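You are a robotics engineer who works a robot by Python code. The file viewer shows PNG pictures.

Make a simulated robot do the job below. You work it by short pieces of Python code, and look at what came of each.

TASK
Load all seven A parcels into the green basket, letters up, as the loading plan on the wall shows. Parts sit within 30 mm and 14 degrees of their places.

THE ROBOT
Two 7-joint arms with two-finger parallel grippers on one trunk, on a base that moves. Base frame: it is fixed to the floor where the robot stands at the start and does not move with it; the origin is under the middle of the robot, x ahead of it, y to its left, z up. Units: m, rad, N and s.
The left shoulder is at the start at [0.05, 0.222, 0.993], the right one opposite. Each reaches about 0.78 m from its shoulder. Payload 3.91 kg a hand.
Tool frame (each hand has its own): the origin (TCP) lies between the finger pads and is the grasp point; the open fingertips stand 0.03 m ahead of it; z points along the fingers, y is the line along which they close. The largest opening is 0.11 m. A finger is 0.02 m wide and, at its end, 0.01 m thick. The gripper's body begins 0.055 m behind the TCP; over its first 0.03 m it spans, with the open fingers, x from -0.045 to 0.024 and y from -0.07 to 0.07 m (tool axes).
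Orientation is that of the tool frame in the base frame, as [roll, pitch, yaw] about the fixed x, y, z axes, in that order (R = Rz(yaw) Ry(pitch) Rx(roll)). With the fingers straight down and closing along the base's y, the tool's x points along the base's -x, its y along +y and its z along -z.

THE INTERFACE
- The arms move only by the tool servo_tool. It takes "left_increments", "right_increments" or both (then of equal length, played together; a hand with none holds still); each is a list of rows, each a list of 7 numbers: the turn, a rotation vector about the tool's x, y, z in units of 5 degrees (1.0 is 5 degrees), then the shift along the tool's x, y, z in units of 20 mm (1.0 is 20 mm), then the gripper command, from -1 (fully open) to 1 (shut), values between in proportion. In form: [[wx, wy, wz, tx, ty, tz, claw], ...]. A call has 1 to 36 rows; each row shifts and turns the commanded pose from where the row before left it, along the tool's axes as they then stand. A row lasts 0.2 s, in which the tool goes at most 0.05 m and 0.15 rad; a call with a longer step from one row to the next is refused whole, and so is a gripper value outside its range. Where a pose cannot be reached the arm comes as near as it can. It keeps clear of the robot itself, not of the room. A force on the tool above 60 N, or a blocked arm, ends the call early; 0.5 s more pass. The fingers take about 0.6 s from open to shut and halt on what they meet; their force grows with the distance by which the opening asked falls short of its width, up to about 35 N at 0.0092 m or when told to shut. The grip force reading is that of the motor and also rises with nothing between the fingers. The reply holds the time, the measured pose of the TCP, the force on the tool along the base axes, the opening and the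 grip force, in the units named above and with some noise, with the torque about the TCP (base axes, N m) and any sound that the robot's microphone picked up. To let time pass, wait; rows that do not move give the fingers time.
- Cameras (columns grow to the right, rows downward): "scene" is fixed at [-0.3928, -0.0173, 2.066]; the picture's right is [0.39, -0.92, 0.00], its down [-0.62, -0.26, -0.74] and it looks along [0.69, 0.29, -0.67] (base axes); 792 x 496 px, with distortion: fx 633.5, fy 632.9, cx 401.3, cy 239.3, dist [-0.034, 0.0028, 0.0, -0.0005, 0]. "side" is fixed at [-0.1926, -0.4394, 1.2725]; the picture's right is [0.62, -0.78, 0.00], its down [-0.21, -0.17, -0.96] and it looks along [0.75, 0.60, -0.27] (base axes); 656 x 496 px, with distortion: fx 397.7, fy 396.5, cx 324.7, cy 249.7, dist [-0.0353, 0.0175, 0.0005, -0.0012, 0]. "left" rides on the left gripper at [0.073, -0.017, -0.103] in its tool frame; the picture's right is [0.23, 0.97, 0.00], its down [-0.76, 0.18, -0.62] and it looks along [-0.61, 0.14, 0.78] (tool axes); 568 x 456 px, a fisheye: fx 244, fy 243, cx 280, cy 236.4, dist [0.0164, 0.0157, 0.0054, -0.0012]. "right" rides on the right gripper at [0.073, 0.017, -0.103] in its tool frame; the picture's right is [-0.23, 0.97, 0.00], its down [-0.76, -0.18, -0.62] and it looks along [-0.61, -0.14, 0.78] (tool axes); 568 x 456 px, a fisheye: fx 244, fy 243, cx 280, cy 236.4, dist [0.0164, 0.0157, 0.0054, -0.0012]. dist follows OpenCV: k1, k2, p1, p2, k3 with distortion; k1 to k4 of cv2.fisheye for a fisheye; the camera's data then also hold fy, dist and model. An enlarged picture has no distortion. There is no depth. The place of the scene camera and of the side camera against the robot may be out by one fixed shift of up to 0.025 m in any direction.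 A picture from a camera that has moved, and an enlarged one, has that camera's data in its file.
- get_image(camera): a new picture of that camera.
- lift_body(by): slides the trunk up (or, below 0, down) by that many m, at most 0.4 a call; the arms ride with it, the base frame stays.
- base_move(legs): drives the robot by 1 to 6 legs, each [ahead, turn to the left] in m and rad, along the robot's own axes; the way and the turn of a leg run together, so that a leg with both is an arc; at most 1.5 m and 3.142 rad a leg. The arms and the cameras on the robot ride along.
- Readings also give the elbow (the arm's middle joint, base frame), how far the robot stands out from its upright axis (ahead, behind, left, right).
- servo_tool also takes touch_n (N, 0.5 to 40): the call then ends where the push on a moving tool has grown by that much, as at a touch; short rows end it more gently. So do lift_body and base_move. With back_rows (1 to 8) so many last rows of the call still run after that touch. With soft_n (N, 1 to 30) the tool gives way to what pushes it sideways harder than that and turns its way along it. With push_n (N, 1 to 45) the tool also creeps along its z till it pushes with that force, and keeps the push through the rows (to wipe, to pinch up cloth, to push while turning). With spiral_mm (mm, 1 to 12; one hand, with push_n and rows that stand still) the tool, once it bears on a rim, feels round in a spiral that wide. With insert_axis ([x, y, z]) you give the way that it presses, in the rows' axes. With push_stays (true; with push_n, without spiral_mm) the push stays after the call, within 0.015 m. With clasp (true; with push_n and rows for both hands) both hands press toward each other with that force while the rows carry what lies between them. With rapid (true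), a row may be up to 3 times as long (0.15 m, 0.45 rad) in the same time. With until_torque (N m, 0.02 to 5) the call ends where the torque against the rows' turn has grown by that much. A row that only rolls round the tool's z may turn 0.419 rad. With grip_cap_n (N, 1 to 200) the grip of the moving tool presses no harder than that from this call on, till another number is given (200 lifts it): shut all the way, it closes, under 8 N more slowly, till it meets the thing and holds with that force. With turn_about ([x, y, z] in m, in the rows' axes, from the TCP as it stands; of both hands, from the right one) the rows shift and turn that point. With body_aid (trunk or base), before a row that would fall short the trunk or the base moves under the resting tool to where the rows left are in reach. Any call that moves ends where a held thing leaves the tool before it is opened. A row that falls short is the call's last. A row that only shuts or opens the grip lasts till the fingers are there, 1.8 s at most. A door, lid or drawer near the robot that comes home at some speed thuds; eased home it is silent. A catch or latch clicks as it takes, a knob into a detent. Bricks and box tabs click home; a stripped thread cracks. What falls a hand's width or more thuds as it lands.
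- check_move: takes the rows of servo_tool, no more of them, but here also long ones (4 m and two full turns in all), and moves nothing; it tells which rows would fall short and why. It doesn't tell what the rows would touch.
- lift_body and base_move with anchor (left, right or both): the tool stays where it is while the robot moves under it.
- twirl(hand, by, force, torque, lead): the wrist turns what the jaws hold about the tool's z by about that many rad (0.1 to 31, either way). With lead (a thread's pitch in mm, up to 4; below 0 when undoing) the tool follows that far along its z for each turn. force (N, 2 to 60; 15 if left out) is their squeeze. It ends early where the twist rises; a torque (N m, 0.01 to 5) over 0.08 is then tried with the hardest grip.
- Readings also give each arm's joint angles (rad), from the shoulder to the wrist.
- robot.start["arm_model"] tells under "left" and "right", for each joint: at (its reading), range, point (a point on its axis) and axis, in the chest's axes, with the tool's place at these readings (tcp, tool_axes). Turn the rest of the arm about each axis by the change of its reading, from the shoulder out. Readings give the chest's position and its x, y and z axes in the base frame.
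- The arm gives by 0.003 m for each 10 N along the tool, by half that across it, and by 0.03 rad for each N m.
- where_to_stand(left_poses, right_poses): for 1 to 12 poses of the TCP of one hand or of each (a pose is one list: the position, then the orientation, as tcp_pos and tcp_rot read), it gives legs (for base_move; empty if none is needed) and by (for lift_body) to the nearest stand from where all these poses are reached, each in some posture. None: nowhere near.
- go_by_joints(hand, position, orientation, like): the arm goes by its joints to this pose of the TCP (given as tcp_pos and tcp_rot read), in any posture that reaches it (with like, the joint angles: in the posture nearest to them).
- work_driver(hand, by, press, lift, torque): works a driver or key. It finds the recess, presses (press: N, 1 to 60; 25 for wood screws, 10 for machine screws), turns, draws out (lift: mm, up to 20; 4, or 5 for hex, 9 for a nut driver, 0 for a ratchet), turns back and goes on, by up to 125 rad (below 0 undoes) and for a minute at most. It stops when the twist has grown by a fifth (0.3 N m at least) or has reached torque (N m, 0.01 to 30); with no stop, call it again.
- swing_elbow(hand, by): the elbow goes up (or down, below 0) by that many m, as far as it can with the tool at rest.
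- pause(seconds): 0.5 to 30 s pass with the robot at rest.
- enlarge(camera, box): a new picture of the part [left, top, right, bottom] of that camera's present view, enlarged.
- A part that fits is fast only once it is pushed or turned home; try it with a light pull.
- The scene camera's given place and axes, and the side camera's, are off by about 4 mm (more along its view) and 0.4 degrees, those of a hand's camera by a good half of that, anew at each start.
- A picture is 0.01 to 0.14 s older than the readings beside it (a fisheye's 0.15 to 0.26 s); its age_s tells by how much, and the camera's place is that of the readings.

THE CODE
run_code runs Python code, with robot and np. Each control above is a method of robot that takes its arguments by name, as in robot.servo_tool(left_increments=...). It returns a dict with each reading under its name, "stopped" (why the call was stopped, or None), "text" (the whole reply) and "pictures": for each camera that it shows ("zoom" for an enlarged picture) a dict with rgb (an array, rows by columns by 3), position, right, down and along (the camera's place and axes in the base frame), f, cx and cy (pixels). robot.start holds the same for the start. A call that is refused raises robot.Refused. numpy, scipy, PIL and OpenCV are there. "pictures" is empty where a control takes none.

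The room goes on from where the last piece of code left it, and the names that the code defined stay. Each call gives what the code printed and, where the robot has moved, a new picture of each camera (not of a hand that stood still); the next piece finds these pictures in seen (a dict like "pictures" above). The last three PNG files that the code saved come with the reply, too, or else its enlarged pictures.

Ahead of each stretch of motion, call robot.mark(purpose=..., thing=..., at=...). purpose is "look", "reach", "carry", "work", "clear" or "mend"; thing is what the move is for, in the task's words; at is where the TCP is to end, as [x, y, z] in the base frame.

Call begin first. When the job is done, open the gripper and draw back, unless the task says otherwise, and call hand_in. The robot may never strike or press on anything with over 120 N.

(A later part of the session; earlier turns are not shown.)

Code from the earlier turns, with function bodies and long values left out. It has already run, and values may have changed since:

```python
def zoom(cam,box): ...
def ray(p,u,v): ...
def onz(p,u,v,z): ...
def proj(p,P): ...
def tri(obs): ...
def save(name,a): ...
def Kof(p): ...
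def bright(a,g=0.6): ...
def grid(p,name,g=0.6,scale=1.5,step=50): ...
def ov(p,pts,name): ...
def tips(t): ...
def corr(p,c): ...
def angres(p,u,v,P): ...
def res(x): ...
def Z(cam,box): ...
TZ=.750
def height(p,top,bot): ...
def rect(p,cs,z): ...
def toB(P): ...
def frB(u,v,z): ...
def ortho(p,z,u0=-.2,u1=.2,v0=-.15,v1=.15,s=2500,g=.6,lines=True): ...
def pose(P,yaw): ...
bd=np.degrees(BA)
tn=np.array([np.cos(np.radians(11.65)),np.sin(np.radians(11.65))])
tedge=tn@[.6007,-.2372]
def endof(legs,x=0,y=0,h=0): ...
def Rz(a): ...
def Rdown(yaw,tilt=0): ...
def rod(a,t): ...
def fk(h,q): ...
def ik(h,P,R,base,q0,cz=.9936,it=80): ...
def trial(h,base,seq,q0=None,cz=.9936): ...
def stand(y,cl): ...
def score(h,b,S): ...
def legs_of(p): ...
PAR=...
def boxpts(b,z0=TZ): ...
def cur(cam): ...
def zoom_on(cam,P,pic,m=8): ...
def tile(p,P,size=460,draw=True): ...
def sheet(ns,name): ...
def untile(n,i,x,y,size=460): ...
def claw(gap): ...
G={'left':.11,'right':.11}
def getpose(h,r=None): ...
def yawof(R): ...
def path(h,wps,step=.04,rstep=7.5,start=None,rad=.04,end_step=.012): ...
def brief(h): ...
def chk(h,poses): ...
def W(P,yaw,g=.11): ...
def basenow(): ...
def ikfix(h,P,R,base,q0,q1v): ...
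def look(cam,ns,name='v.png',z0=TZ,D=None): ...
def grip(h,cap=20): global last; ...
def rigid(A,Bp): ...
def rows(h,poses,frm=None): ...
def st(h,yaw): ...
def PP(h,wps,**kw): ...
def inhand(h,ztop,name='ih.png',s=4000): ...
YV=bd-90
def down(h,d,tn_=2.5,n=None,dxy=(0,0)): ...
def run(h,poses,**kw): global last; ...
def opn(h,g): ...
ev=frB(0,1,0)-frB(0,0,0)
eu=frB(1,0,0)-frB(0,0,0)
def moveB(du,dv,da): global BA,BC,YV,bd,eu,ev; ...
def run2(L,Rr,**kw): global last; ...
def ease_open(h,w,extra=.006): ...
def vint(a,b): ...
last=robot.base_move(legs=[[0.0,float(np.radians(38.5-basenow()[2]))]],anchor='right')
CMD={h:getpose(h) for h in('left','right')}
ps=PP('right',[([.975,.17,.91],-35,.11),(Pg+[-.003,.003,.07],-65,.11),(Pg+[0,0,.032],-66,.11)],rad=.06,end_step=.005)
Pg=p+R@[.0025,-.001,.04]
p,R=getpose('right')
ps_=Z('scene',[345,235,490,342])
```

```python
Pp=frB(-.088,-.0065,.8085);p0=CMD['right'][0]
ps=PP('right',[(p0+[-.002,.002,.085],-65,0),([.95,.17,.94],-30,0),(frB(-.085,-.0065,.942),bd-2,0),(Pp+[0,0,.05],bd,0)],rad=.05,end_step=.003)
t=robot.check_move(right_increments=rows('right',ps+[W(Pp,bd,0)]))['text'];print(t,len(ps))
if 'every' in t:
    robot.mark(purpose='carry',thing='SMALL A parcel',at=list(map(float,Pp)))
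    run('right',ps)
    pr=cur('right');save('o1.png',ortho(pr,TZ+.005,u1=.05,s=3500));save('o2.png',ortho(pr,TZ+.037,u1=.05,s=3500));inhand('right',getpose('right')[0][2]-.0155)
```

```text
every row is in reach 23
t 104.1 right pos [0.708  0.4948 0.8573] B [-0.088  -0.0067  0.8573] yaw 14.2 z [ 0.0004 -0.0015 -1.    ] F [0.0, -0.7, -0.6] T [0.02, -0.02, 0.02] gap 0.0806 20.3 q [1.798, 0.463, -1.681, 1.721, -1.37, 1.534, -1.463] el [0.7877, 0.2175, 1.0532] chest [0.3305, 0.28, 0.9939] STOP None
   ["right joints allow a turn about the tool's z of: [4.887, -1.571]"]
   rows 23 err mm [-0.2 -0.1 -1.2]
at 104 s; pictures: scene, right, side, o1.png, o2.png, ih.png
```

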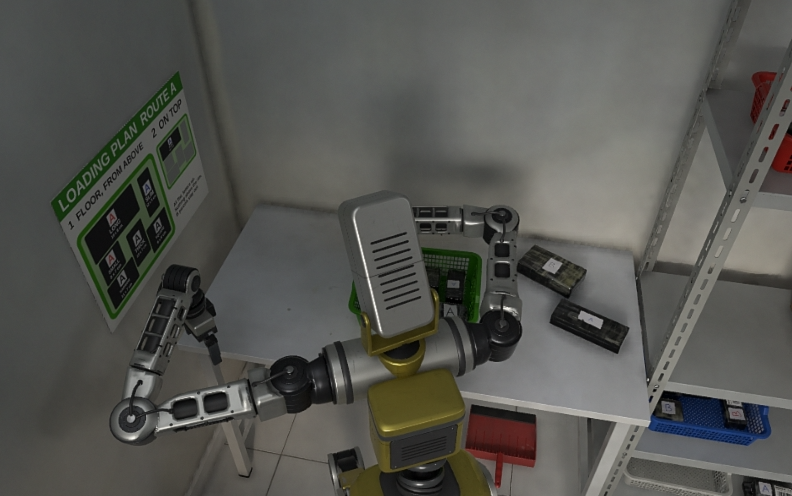

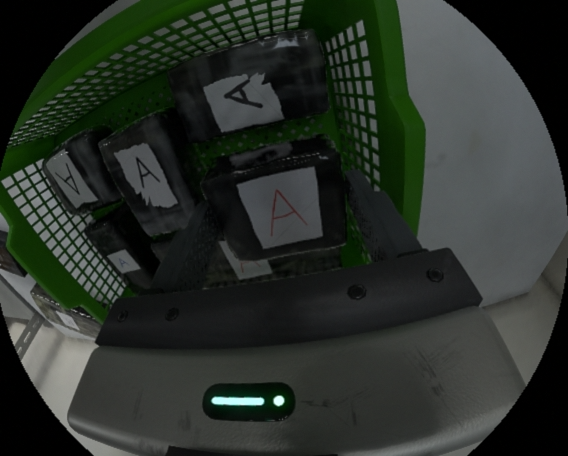

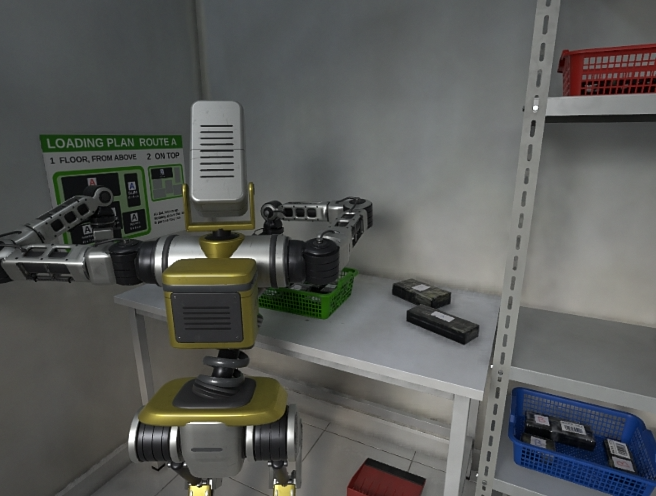

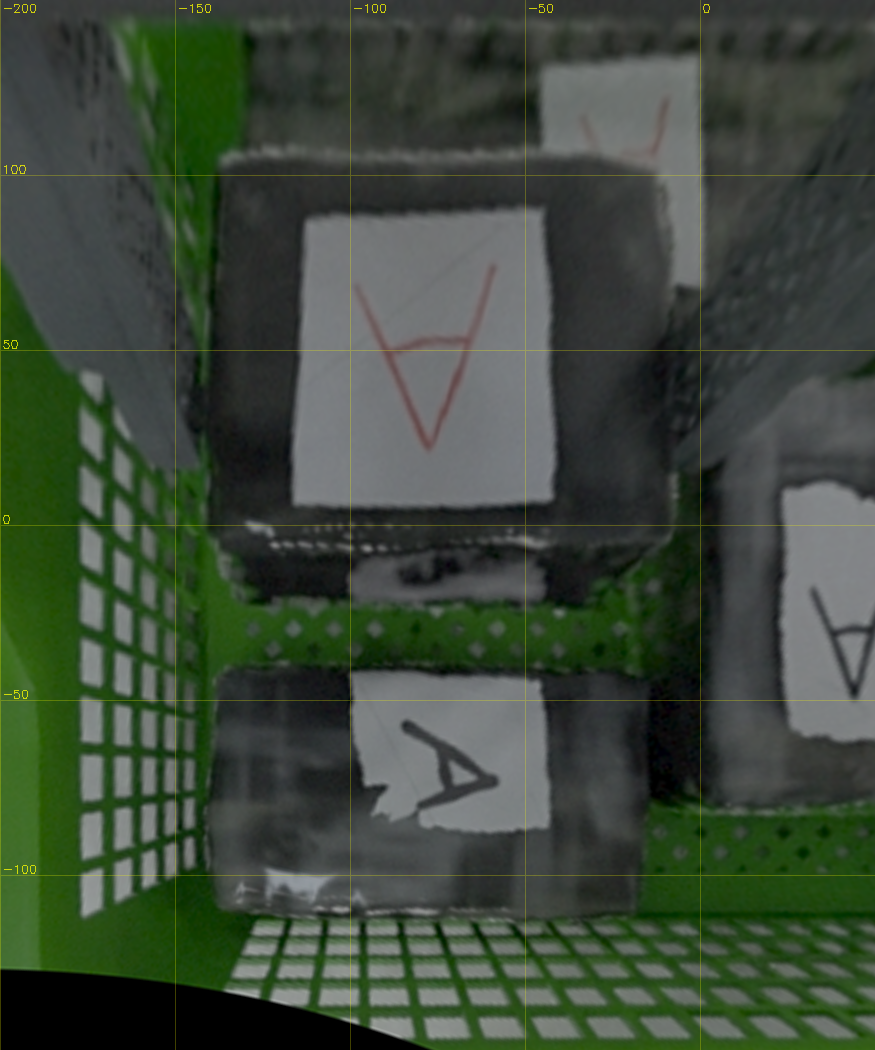

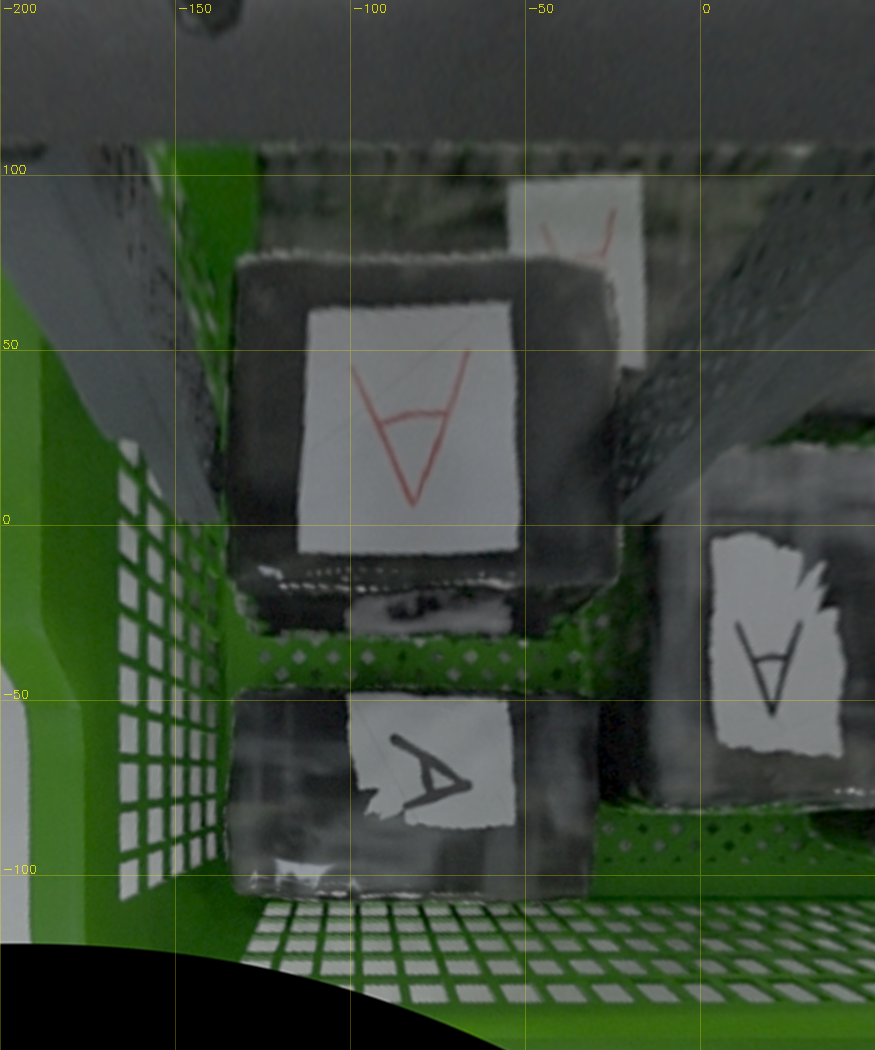

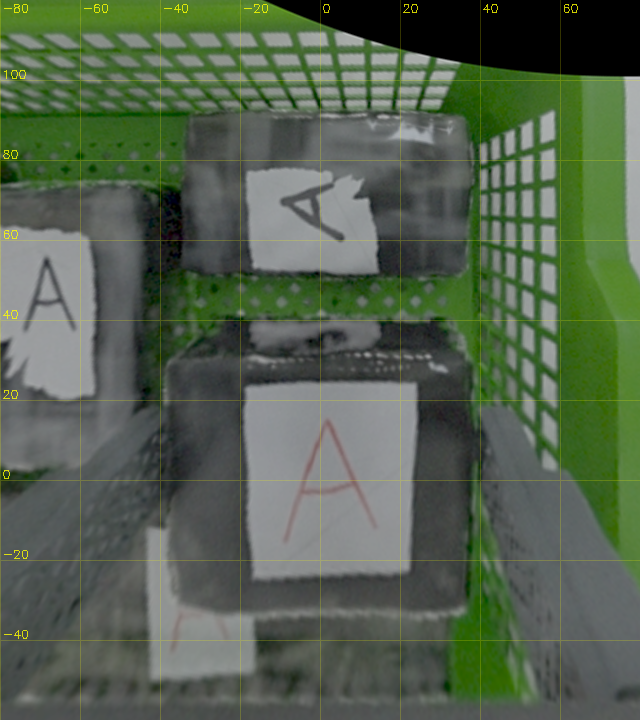

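```python
p0=CMD['right'][0];Pe=frB(-.087,-.0072,.805)
ps=[W([*(p0+(Pe-p0)*min(1,k/2))[:2],p0[2]+(Pe[2]-p0[2])*k/12],bd+.2,0) for k in range(1,13)]
run('right',ps,touch_n=2.5)
pr=cur('right');save('o1.png',ortho(pr,TZ+.040))
```

```text
t 105.7 right pos [0.7087 0.493  0.8416] B [-0.086  -0.0065  0.8416] yaw 14.7 z [-0.0018 -0.0011 -1.    ] F [-1.0, -0.1, -1.0] T [0.02, 0.02, -0.05] gap 0.0806 20.2 q [1.772, 0.468, -1.696, 1.735, -1.398, 1.51, -1.464] el [0.7906, 0.2168, 1.0467] chest [0.3312, 0.2801, 0.9939] STOP stopped in row 6 (right hand): the force on the tool changed by as much as was asked; the commanded pose now lies on the row's line, as far along as the tool got
   ["right joints allow a turn about the tool's z of: [4.538, -1.396]", "stopped in row 6 (right hand): the force on the tool changed by as much as was asked; the commanded pose now lies on the row's line, as far along as the tool got"]
   rows 12 err mm [ 1.  -0.7 36.6]
at 106 s; pictures: scene, right, side, o1.png
```

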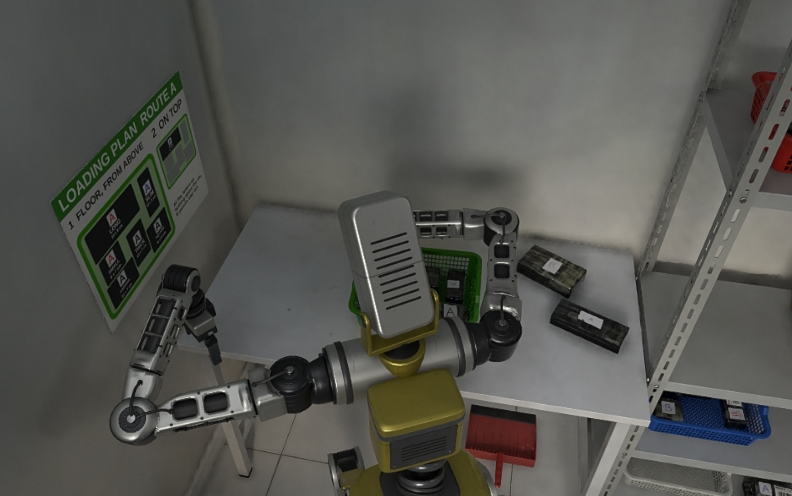

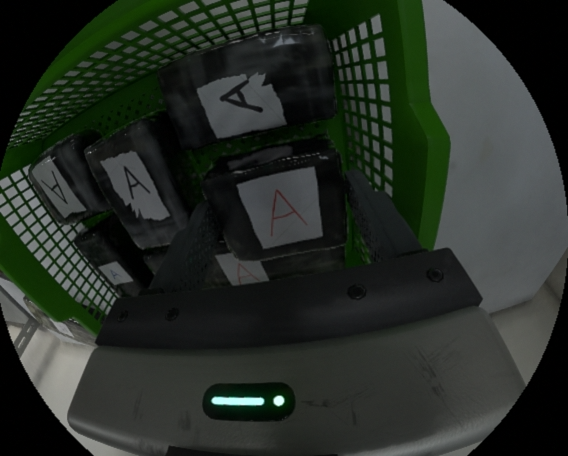

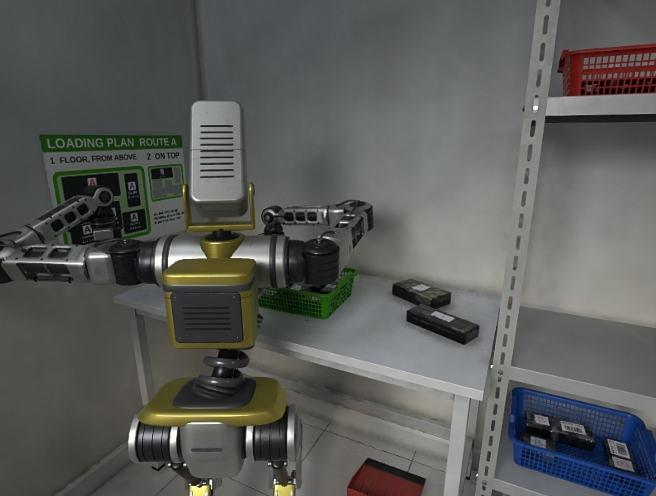

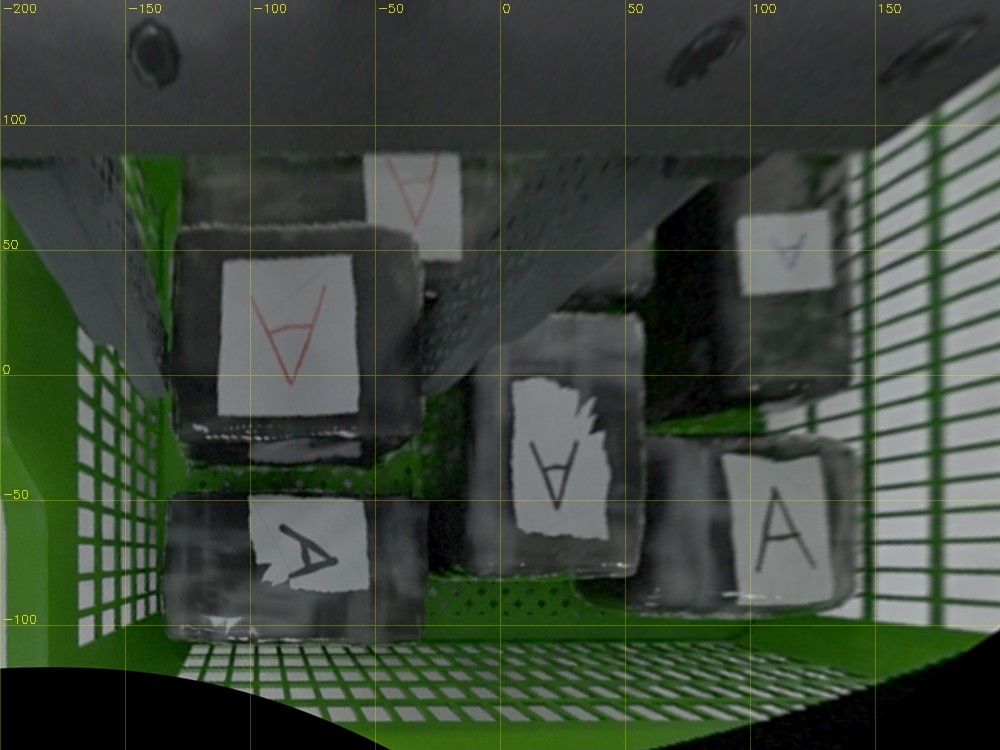

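```python
p0=CMD['right'][0];p1=p0-ev*.0038-eu*.0005+[0,0,.001]
ps=[W(p1,bd+.2,0)]+[W([*p1[:2],p1[2]+(.805-p1[2])*k/9],bd+.2,0) for k in range(1,10)]
run('right',ps,touch_n=2.5)
pr=cur('right');save('o1.png',ortho(pr,TZ+.040))
```

```text
t 107.1 right pos [0.7048 0.4941 0.8357] B [-0.0881 -0.01    0.8357] yaw 14.7 z [-0.0018 -0.0011 -1.    ] F [-0.2, -0.2, -1.9] T [-0.05, 0.0, -0.02] gap 0.0806 20.3 q [1.763, 0.464, -1.7, 1.744, -1.407, 1.501, -1.452] el [0.7923, 0.2176, 1.0433] chest [0.3312, 0.2801, 0.9939] STOP stopped in row 4 (right hand): the force on the tool changed by as much as was asked; the commanded pose now lies on the row's line, as far along as the tool got
   ["right joints allow a turn about the tool's z of: [4.538, -1.571]", "stopped in row 4 (right hand): the force on the tool changed by as much as was asked; the commanded pose now lies on the row's line, as far along as the tool got"]
   rows 10 err mm [ 0.9  0.8 30.7]
at 107 s; pictures: scene, right, side, o1.png
```

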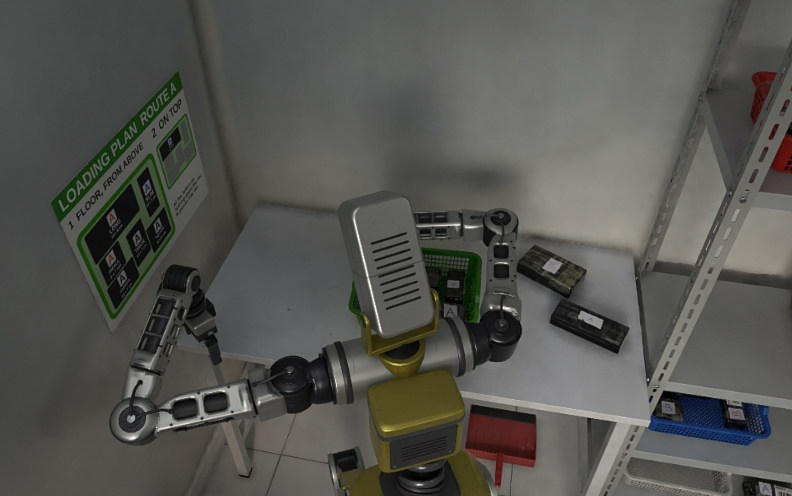

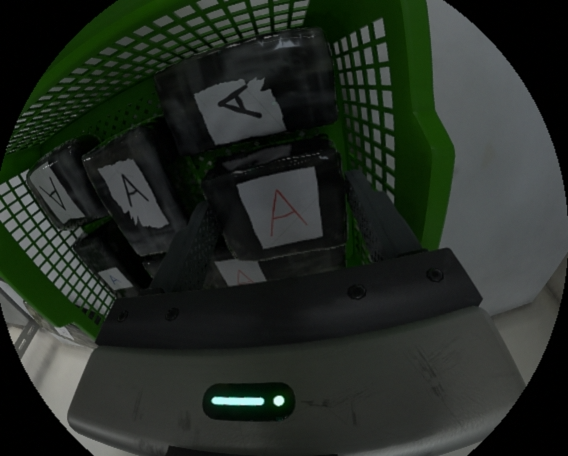

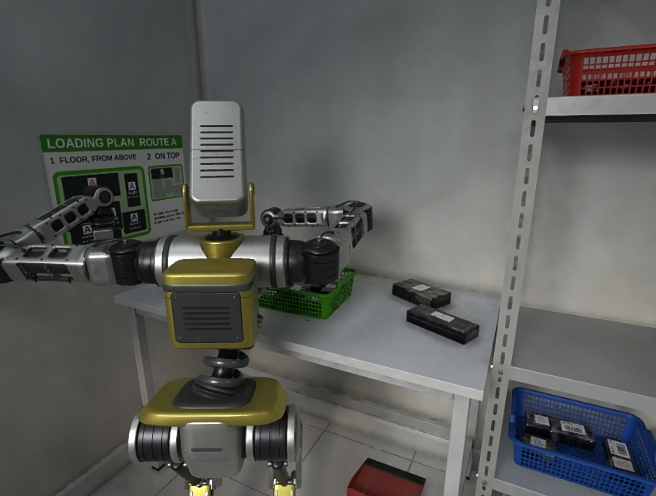

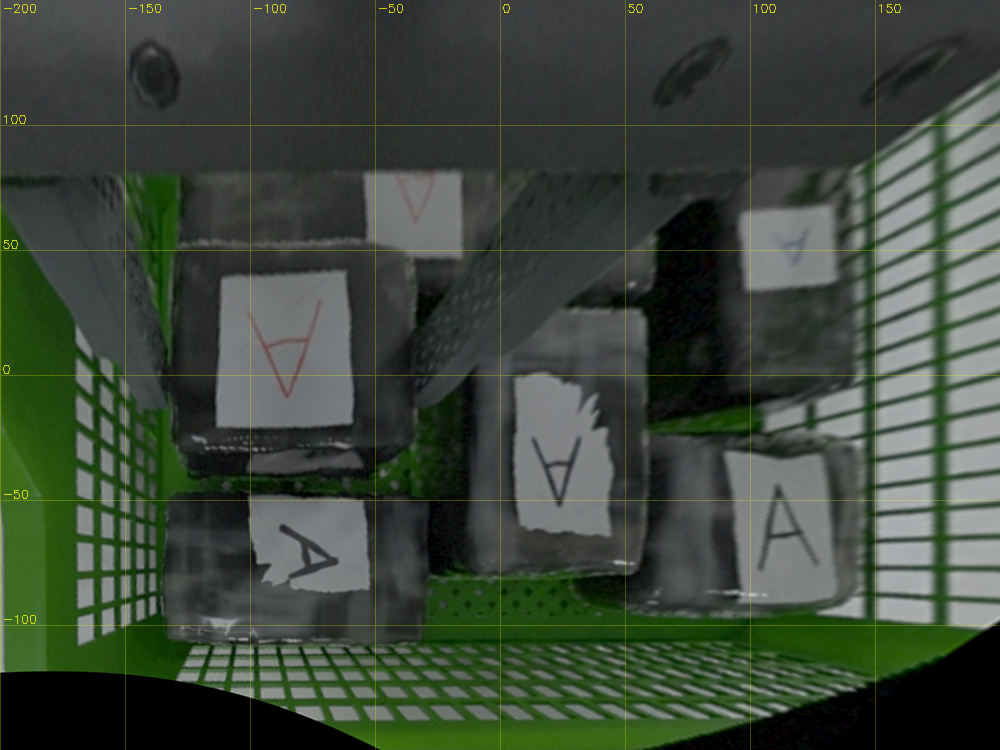

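```python
p0=CMD['right'][0];p1=p0+ev*.0027+[0,0,.0005]
ps=[W(p1,bd+.2,0)]+[W([*p1[:2],p1[2]+(.805-p1[2])*k/8],bd+.2,0) for k in range(1,9)]
run('right',ps,touch_n=3.5)
pr=cur('right');save('o1.png',ortho(pr,TZ+.040))
```

```text
t 109.7 right pos [0.7087 0.494  0.8077] B [-0.087  -0.0062  0.8077] yaw 14.7 z [-0.0018 -0.0011 -1.    ] F [0.6, -0.7, -0.4] T [0.01, 0.01, 0.01] gap 0.0806 20.4 q [1.71, 0.464, -1.731, 1.744, -1.463, 1.456, -1.452] el [0.7941, 0.2231, 1.0271] chest [0.3311, 0.2801, 0.994] STOP stopped in row 9 (right hand): the force on the tool changed by as much as was asked; the commanded pose now lies on the row's line, as far along as the tool got
   ["right joints allow a turn about the tool's z of: [4.712, -1.571]", "stopped in row 9 (right hand): the force on the tool changed by as much as was asked; the commanded pose now lies on the row's line, as far along as the tool got"]
   rows 9 err mm [2.1 0.1 2.7]
at 110 s; pictures: scene, right, side, o1.png
```

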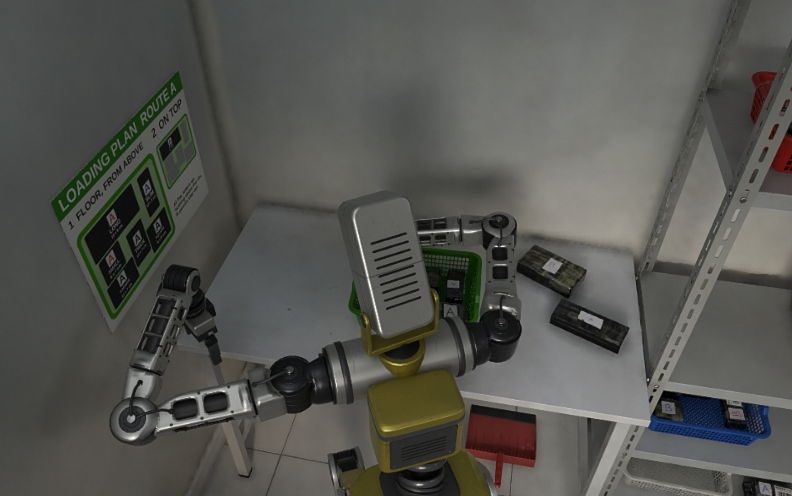

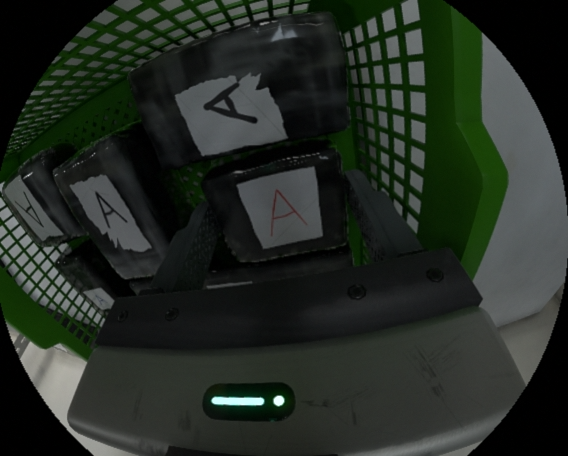

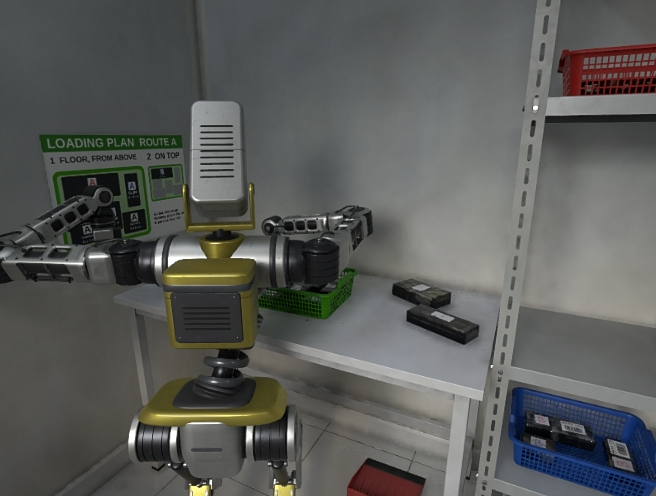

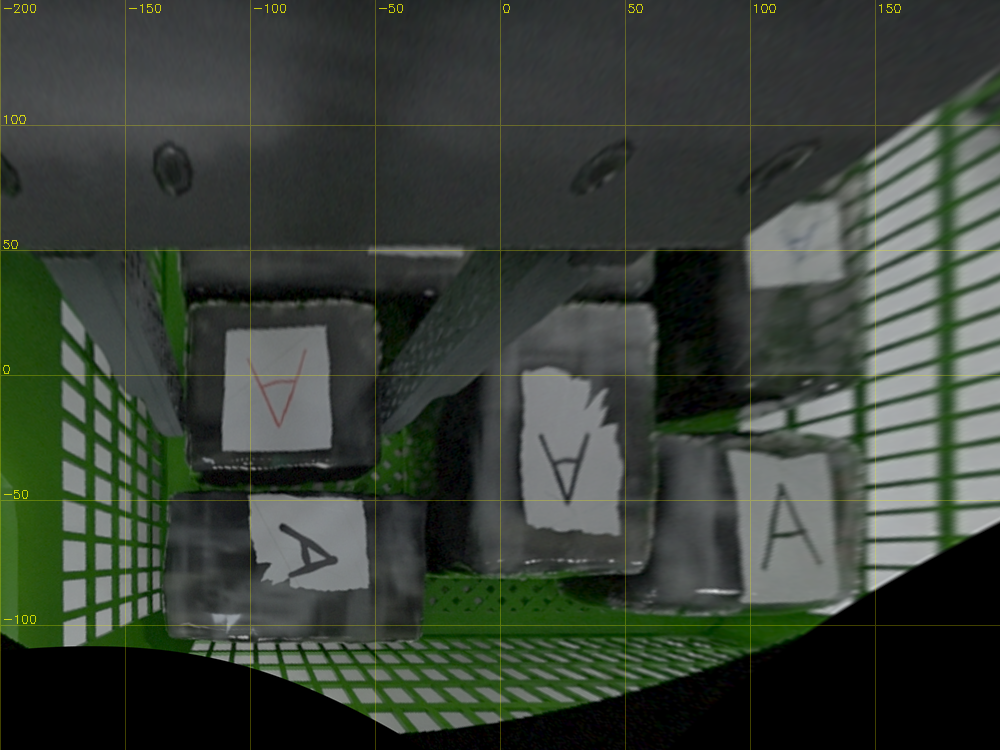

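```python
p0=CMD['right'][0]-ev*.0022;R0_=CMD['right'][1]
robot.mark(purpose='clear',thing='SMALL A parcel',at=list(map(float,p0+[0,0,.11])))
run('right',[(p0,R0_,0),(p0,R0_,.076),(p0,R0_,.0815),(p0,R0_,.087)])
Pg=np.array([.8270,-.046,.799])
ps=PP('right',[(p0+[0,0,.055],bd,G['right']),(p0+[0,0,.112]+eu*.01,bd-2,G['right']),([.85,.19,.915],-55,.10),(Pg+[0,.01,.09],-98,.10),(Pg+[0,0,.035],-101,.10)],rad=.05,end_step=.005)
Pp=frB(-.041,.067,.836)
t=robot.check_move(right_increments=rows('right',ps+[W(Pg,-101),W(Pg+[0,0,.08],-101),W([.86,.12,.925],-90),W(Pp+[0,0,.09],YV),W(Pp,YV)]))['text'];print(t,len(ps))
if last['right_finger_gap']>.084 and 'every' in t:
    robot.mark(purpose='reach',thing='FLAT A parcel',at=list(map(float,Pg)))
    run('right',ps);inhand('right',TZ+.032)
```

```text
t 111.0 right pos [0.705  0.4947 0.8072] B [-0.0886 -0.0096  0.8072] yaw 14.6 z [-0.0018 -0.0011 -1.    ] F [-0.2, 0.2, 0.2] T [-0.02, -0.01, -0.02] gap 0.0871 0.2 q [1.71, 0.464, -1.73, 1.752, -1.463, 1.456, -1.442] el [0.7934, 0.2195, 1.0294] chest [0.3311, 0.2801, 0.994] STOP None
   ["right joints allow a turn about the tool's z of: [4.712, -1.571]"]
   rows 4 err mm [ 0.6  1.3 -0.5]
every row is in reach 22
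t 115.8 right pos [ 0.8268 -0.047   0.8351] B [ 0.4663 -0.0273  0.8351] yaw -100.8 z [-0.0018  0.0044 -1.    ] F [-0.2, 0.2, 0.1] T [0.02, -0.02, 0.0] gap 0.0994 0.1 q [1.525, 2.149, -1.449, 1.916, -1.517, 1.642, -0.925] el [0.5606, -0.1531, 1.0042] chest [0.3311, 0.2801, 0.9942] STOP None
   ["right joints allow a turn about the tool's z of: [3.84, -2.094]"]
   rows 22 err mm [-0.2 -1.   1.1]
at 116 s; pictures: scene, right, side, ih.png
```

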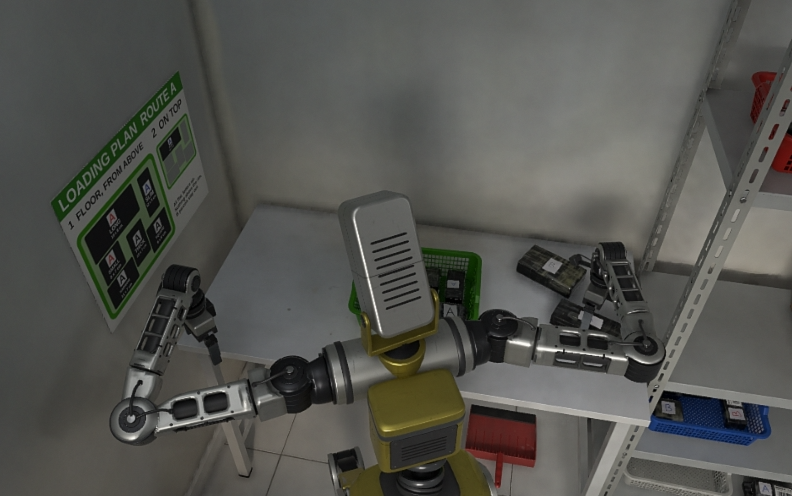

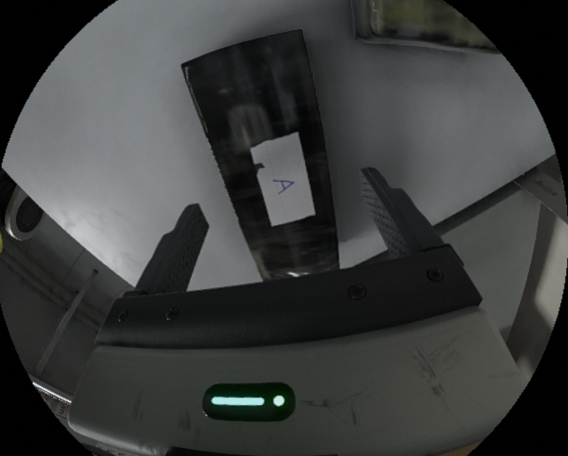

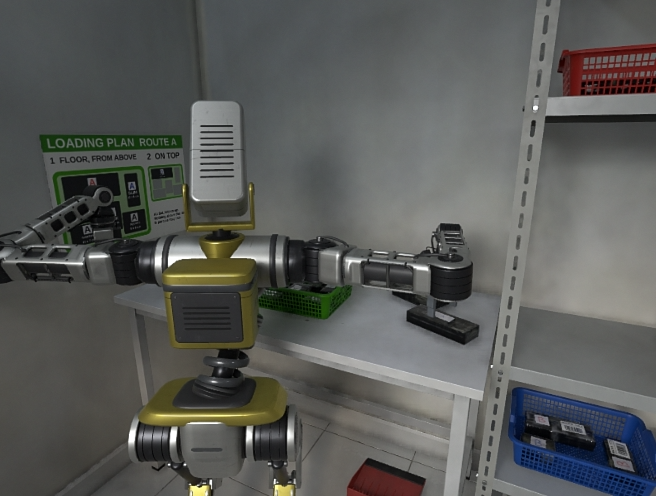

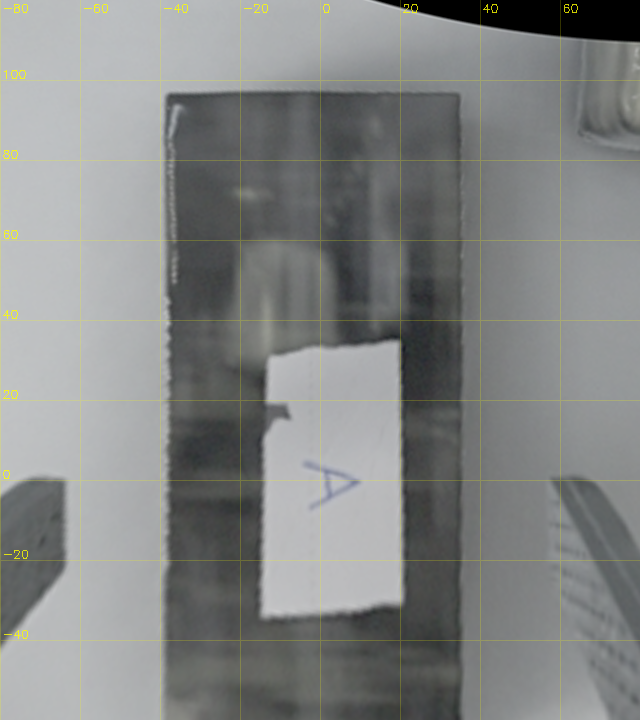

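```python
p,R=getpose('right');Pg=p+R@[.001,-.001,.04];Pg[2]=.7965
robot.mark(purpose='reach',thing='FLAT A parcel',at=list(map(float,Pg)))
run('right',PP('right',[(Pg,-101,.10)]))
if last['stopped'] is None and np.linalg.norm(last['right_force'])<4: grip('right',24)
inhand('right',TZ+.032)
zg=getpose('right')[0][2]
ps_=Z('scene',[345,235,490,342]);save('o2.png',ortho(ps_,.842,s=3000))
```

```text
t 116.8 right pos [ 0.8255 -0.0459  0.7964] B [ 0.4649 -0.0283  0.7964] yaw -100.8 z [-0.0028  0.0046 -1.    ] F [-0.4, -0.6, -0.4] T [0.01, 0.01, -0.02] gap 0.0994 0.0 q [1.506, 2.152, -1.567, 1.929, -1.552, 1.511, -0.923] el [0.5595, -0.1575, 1.0056] chest [0.3311, 0.2801, 0.9942] STOP None
   ["right joints allow a turn about the tool's z of: [3.84, -2.094]"]
   rows 3 err mm [-0.4 -0.2 -0.1]
t 118.4 right pos [ 0.8254 -0.0458  0.7965] B [ 0.4648 -0.0283  0.7965] yaw -100.8 z [-0.0018  0.0044 -1.    ] F [0.6, 0.2, -0.3] T [0.0, 0.0, -0.01] gap 0.0743 21.3 q [1.506, 2.154, -1.567, 1.93, -1.553, 1.51, -0.923] el [0.5595, -0.1575, 1.0056] chest [0.3311, 0.2801, 0.9942] STOP None
   ["right joints allow a turn about the tool's z of: [3.84, -2.094]"]
at 118 s; pictures: scene, right, side, ih.png, o2.png
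```

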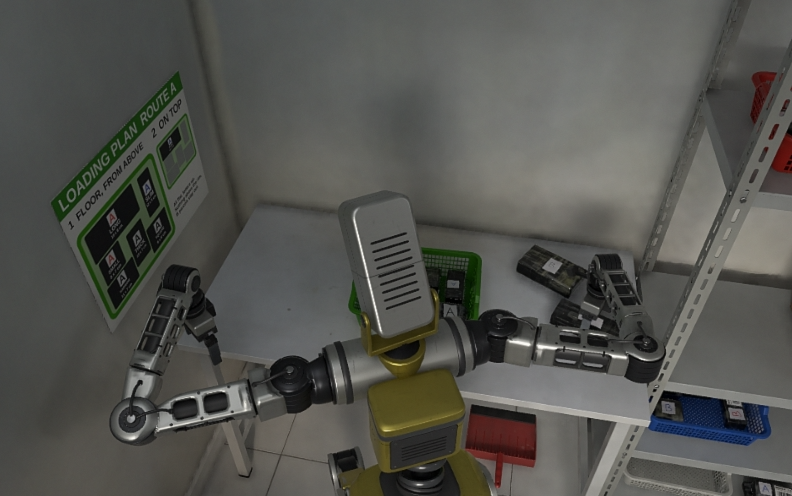

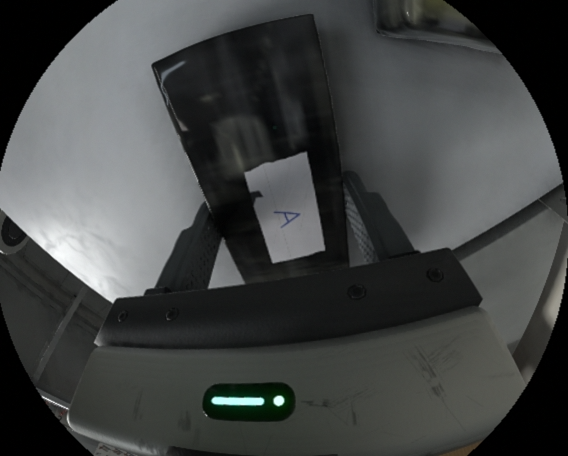

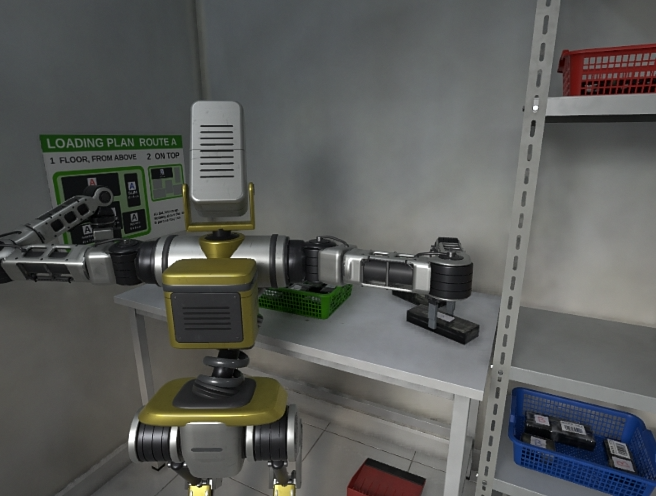

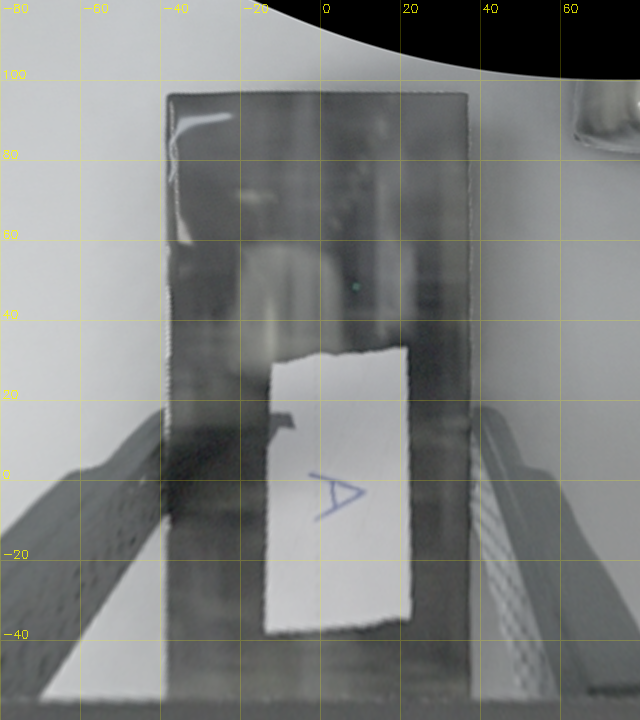

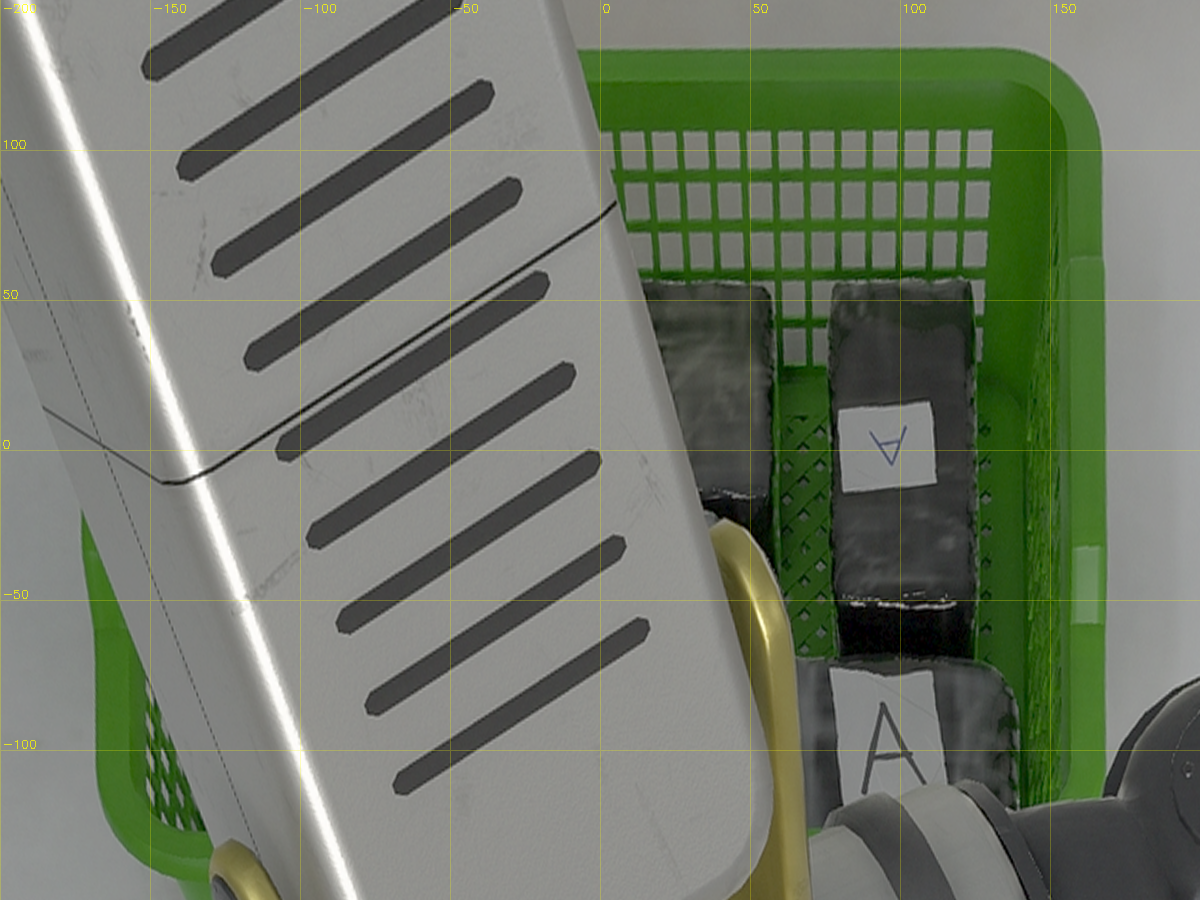

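```python
Pp=frB(-.040,.066,.834);p0=CMD['right'][0]
ps=PP('right',[(p0+[0,0,.085],-101,0),([.85,.09,.93],-92,0),(frB(-.038,.060,.932),YV,0),(Pp+[0,0,.022],YV,0)],rad=.045,end_step=.003)
t=robot.check_move(right_increments=rows('right',ps+[W(Pp,YV,0)]))['text'];print(t,len(ps))
if 'every' in t:
    robot.mark(purpose='carry',thing='FLAT A parcel',at=list(map(float,Pp)))
    run('right',ps)
    pr=cur('right');save('o1.png',ortho(pr,TZ+.042));save('o2.png',ortho(pr,.842));inhand('right',getpose('right')[0][2]-.0145)
```

```text
every row is in reach 20
t 122.9 right pos [0.7906 0.4675 0.8549] B [-0.0409  0.0665  0.8549] yaw -75.5 z [-0.0022 -0.0057 -1.    ] F [-0.3, -0.1, -1.1] T [0.02, -0.02, 0.02] gap 0.0743 20.9 q [1.686, 0.604, -1.562, 1.6, -1.471, 1.646, -0.141] el [0.8036, 0.1832, 1.0241] chest [0.3312, 0.2801, 0.994] STOP None
   ["right joints allow a turn about the tool's z of: [3.142, -2.793]"]
   rows 20 err mm [ 0.2  0.9 -1.1]
at 123 s; pictures: scene, right, side, o1.png, o2.png, ih.png
```

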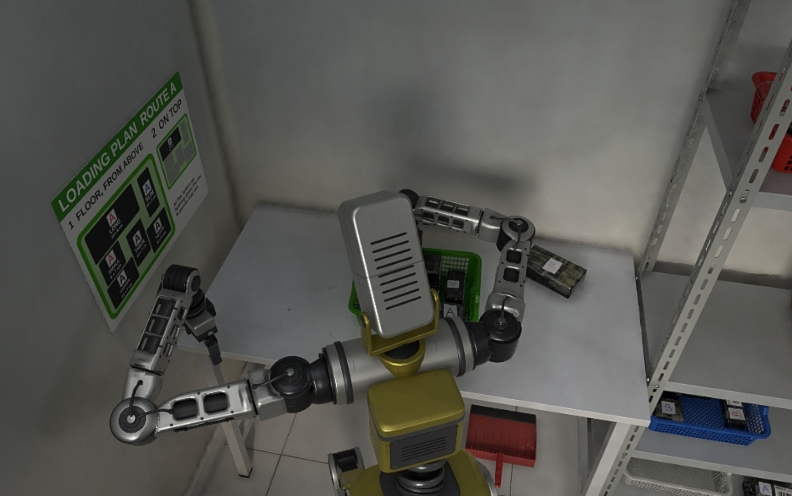

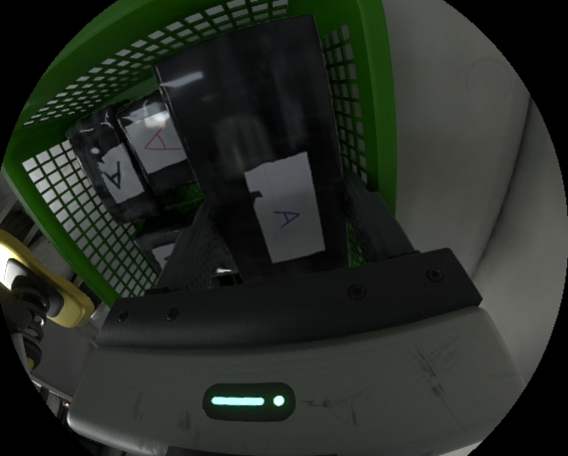

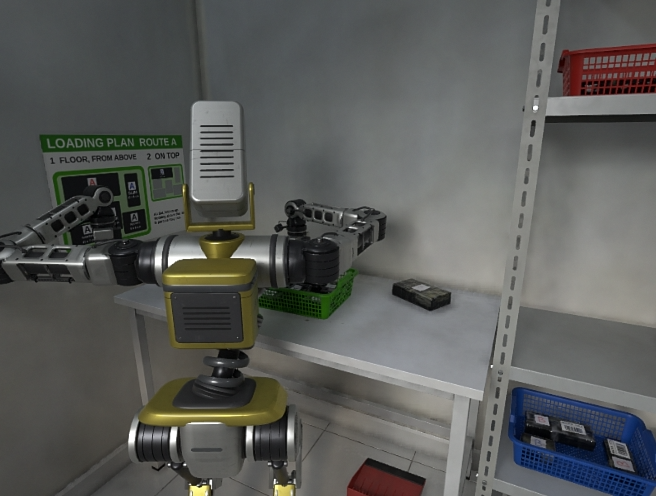

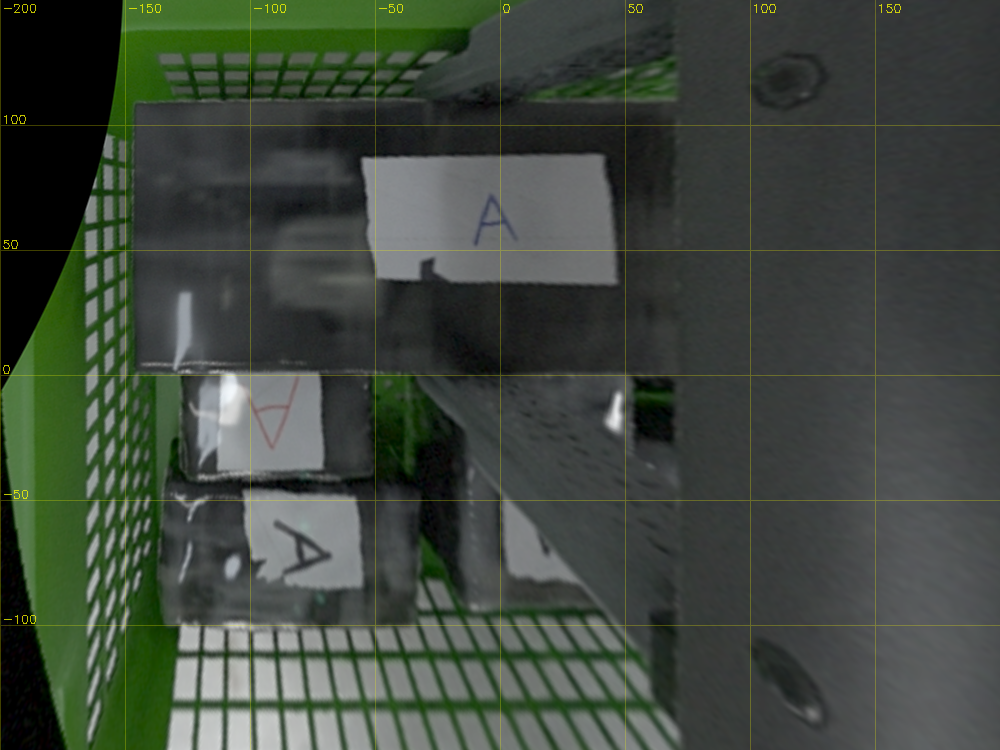

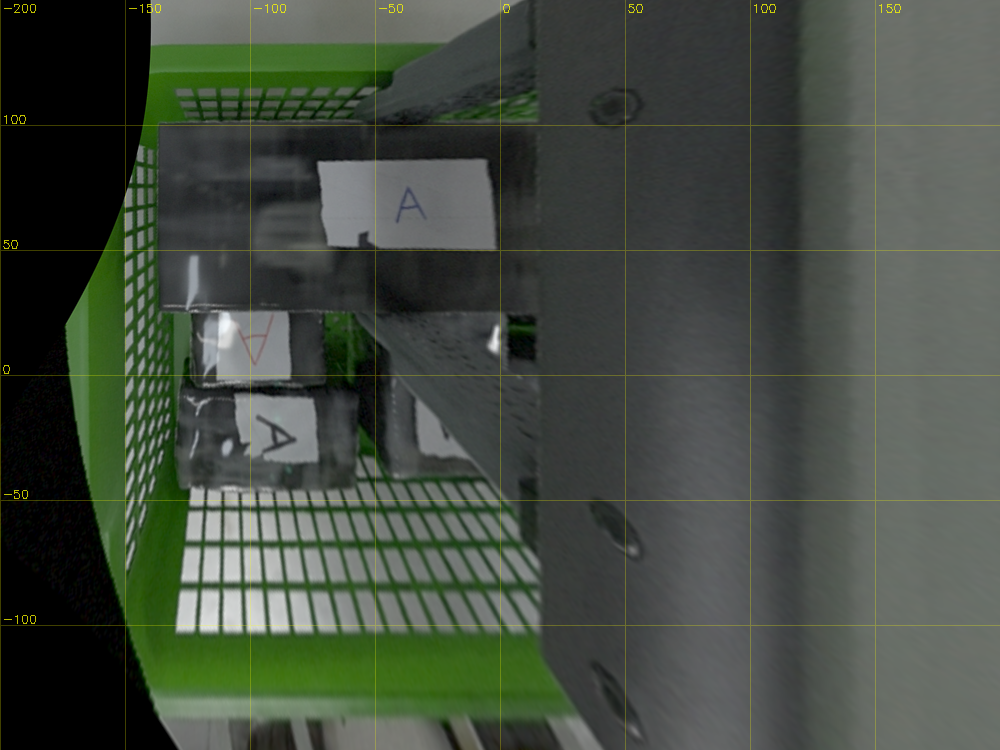

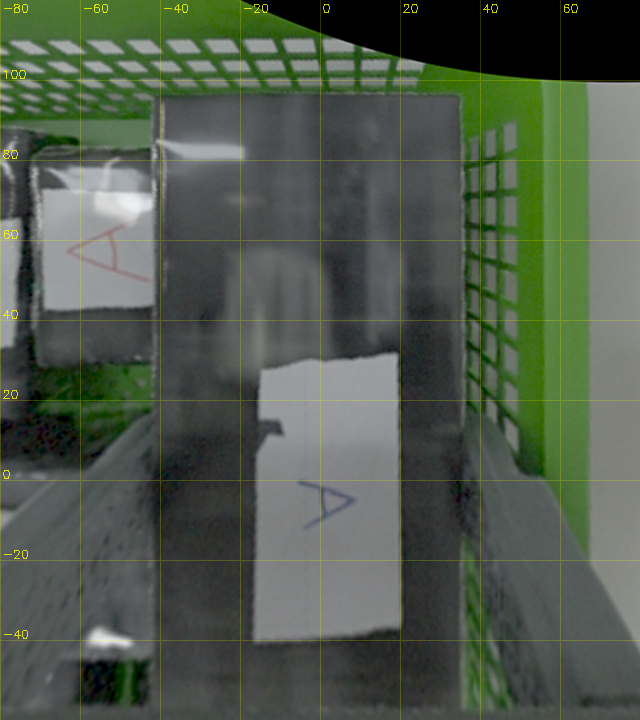

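```python
p0=CMD['right'][0];Pe=frB(-.040,.067,.829)
ps=[W([*(p0+(Pe-p0)*min(1,k/2))[:2],p0[2]+(Pe[2]-p0[2])*k/7],YV,0) for k in range(1,8)]
run('right',ps,touch_n=2.5)
pr=cur('right');save('o1.png',ortho(pr,getpose('right')[0][2]-.0145));inhand('right',getpose('right')[0][2]-.0145)
```

```text
t 124.6 right pos [0.792  0.4671 0.8395] B [-0.0401  0.0677  0.8395] yaw -75.5 z [-0.0027 -0.0038 -1.    ] F [0.4, -0.5, -1.1] T [0.04, 0.01, -0.01] gap 0.0743 21.1 q [1.656, 0.609, -1.574, 1.607, -1.497, 1.618, -0.14] el [0.8064, 0.1798, 1.0141] chest [0.3312, 0.2801, 0.9939] STOP stopped in row 6 (right hand): the force on the tool changed by as much as was asked; the commanded pose now lies on the row's line, as far along as the tool got
   ["right joints allow a turn about the tool's z of: [3.142, -2.793]", "stopped in row 6 (right hand): the force on the tool changed by as much as was asked; the commanded pose now lies on the row's line, as far along as the tool got"]
   rows 7 err mm [ 0.7  0.3 10.5]
at 125 s; pictures: scene, right, side, o1.png, ih.png
```

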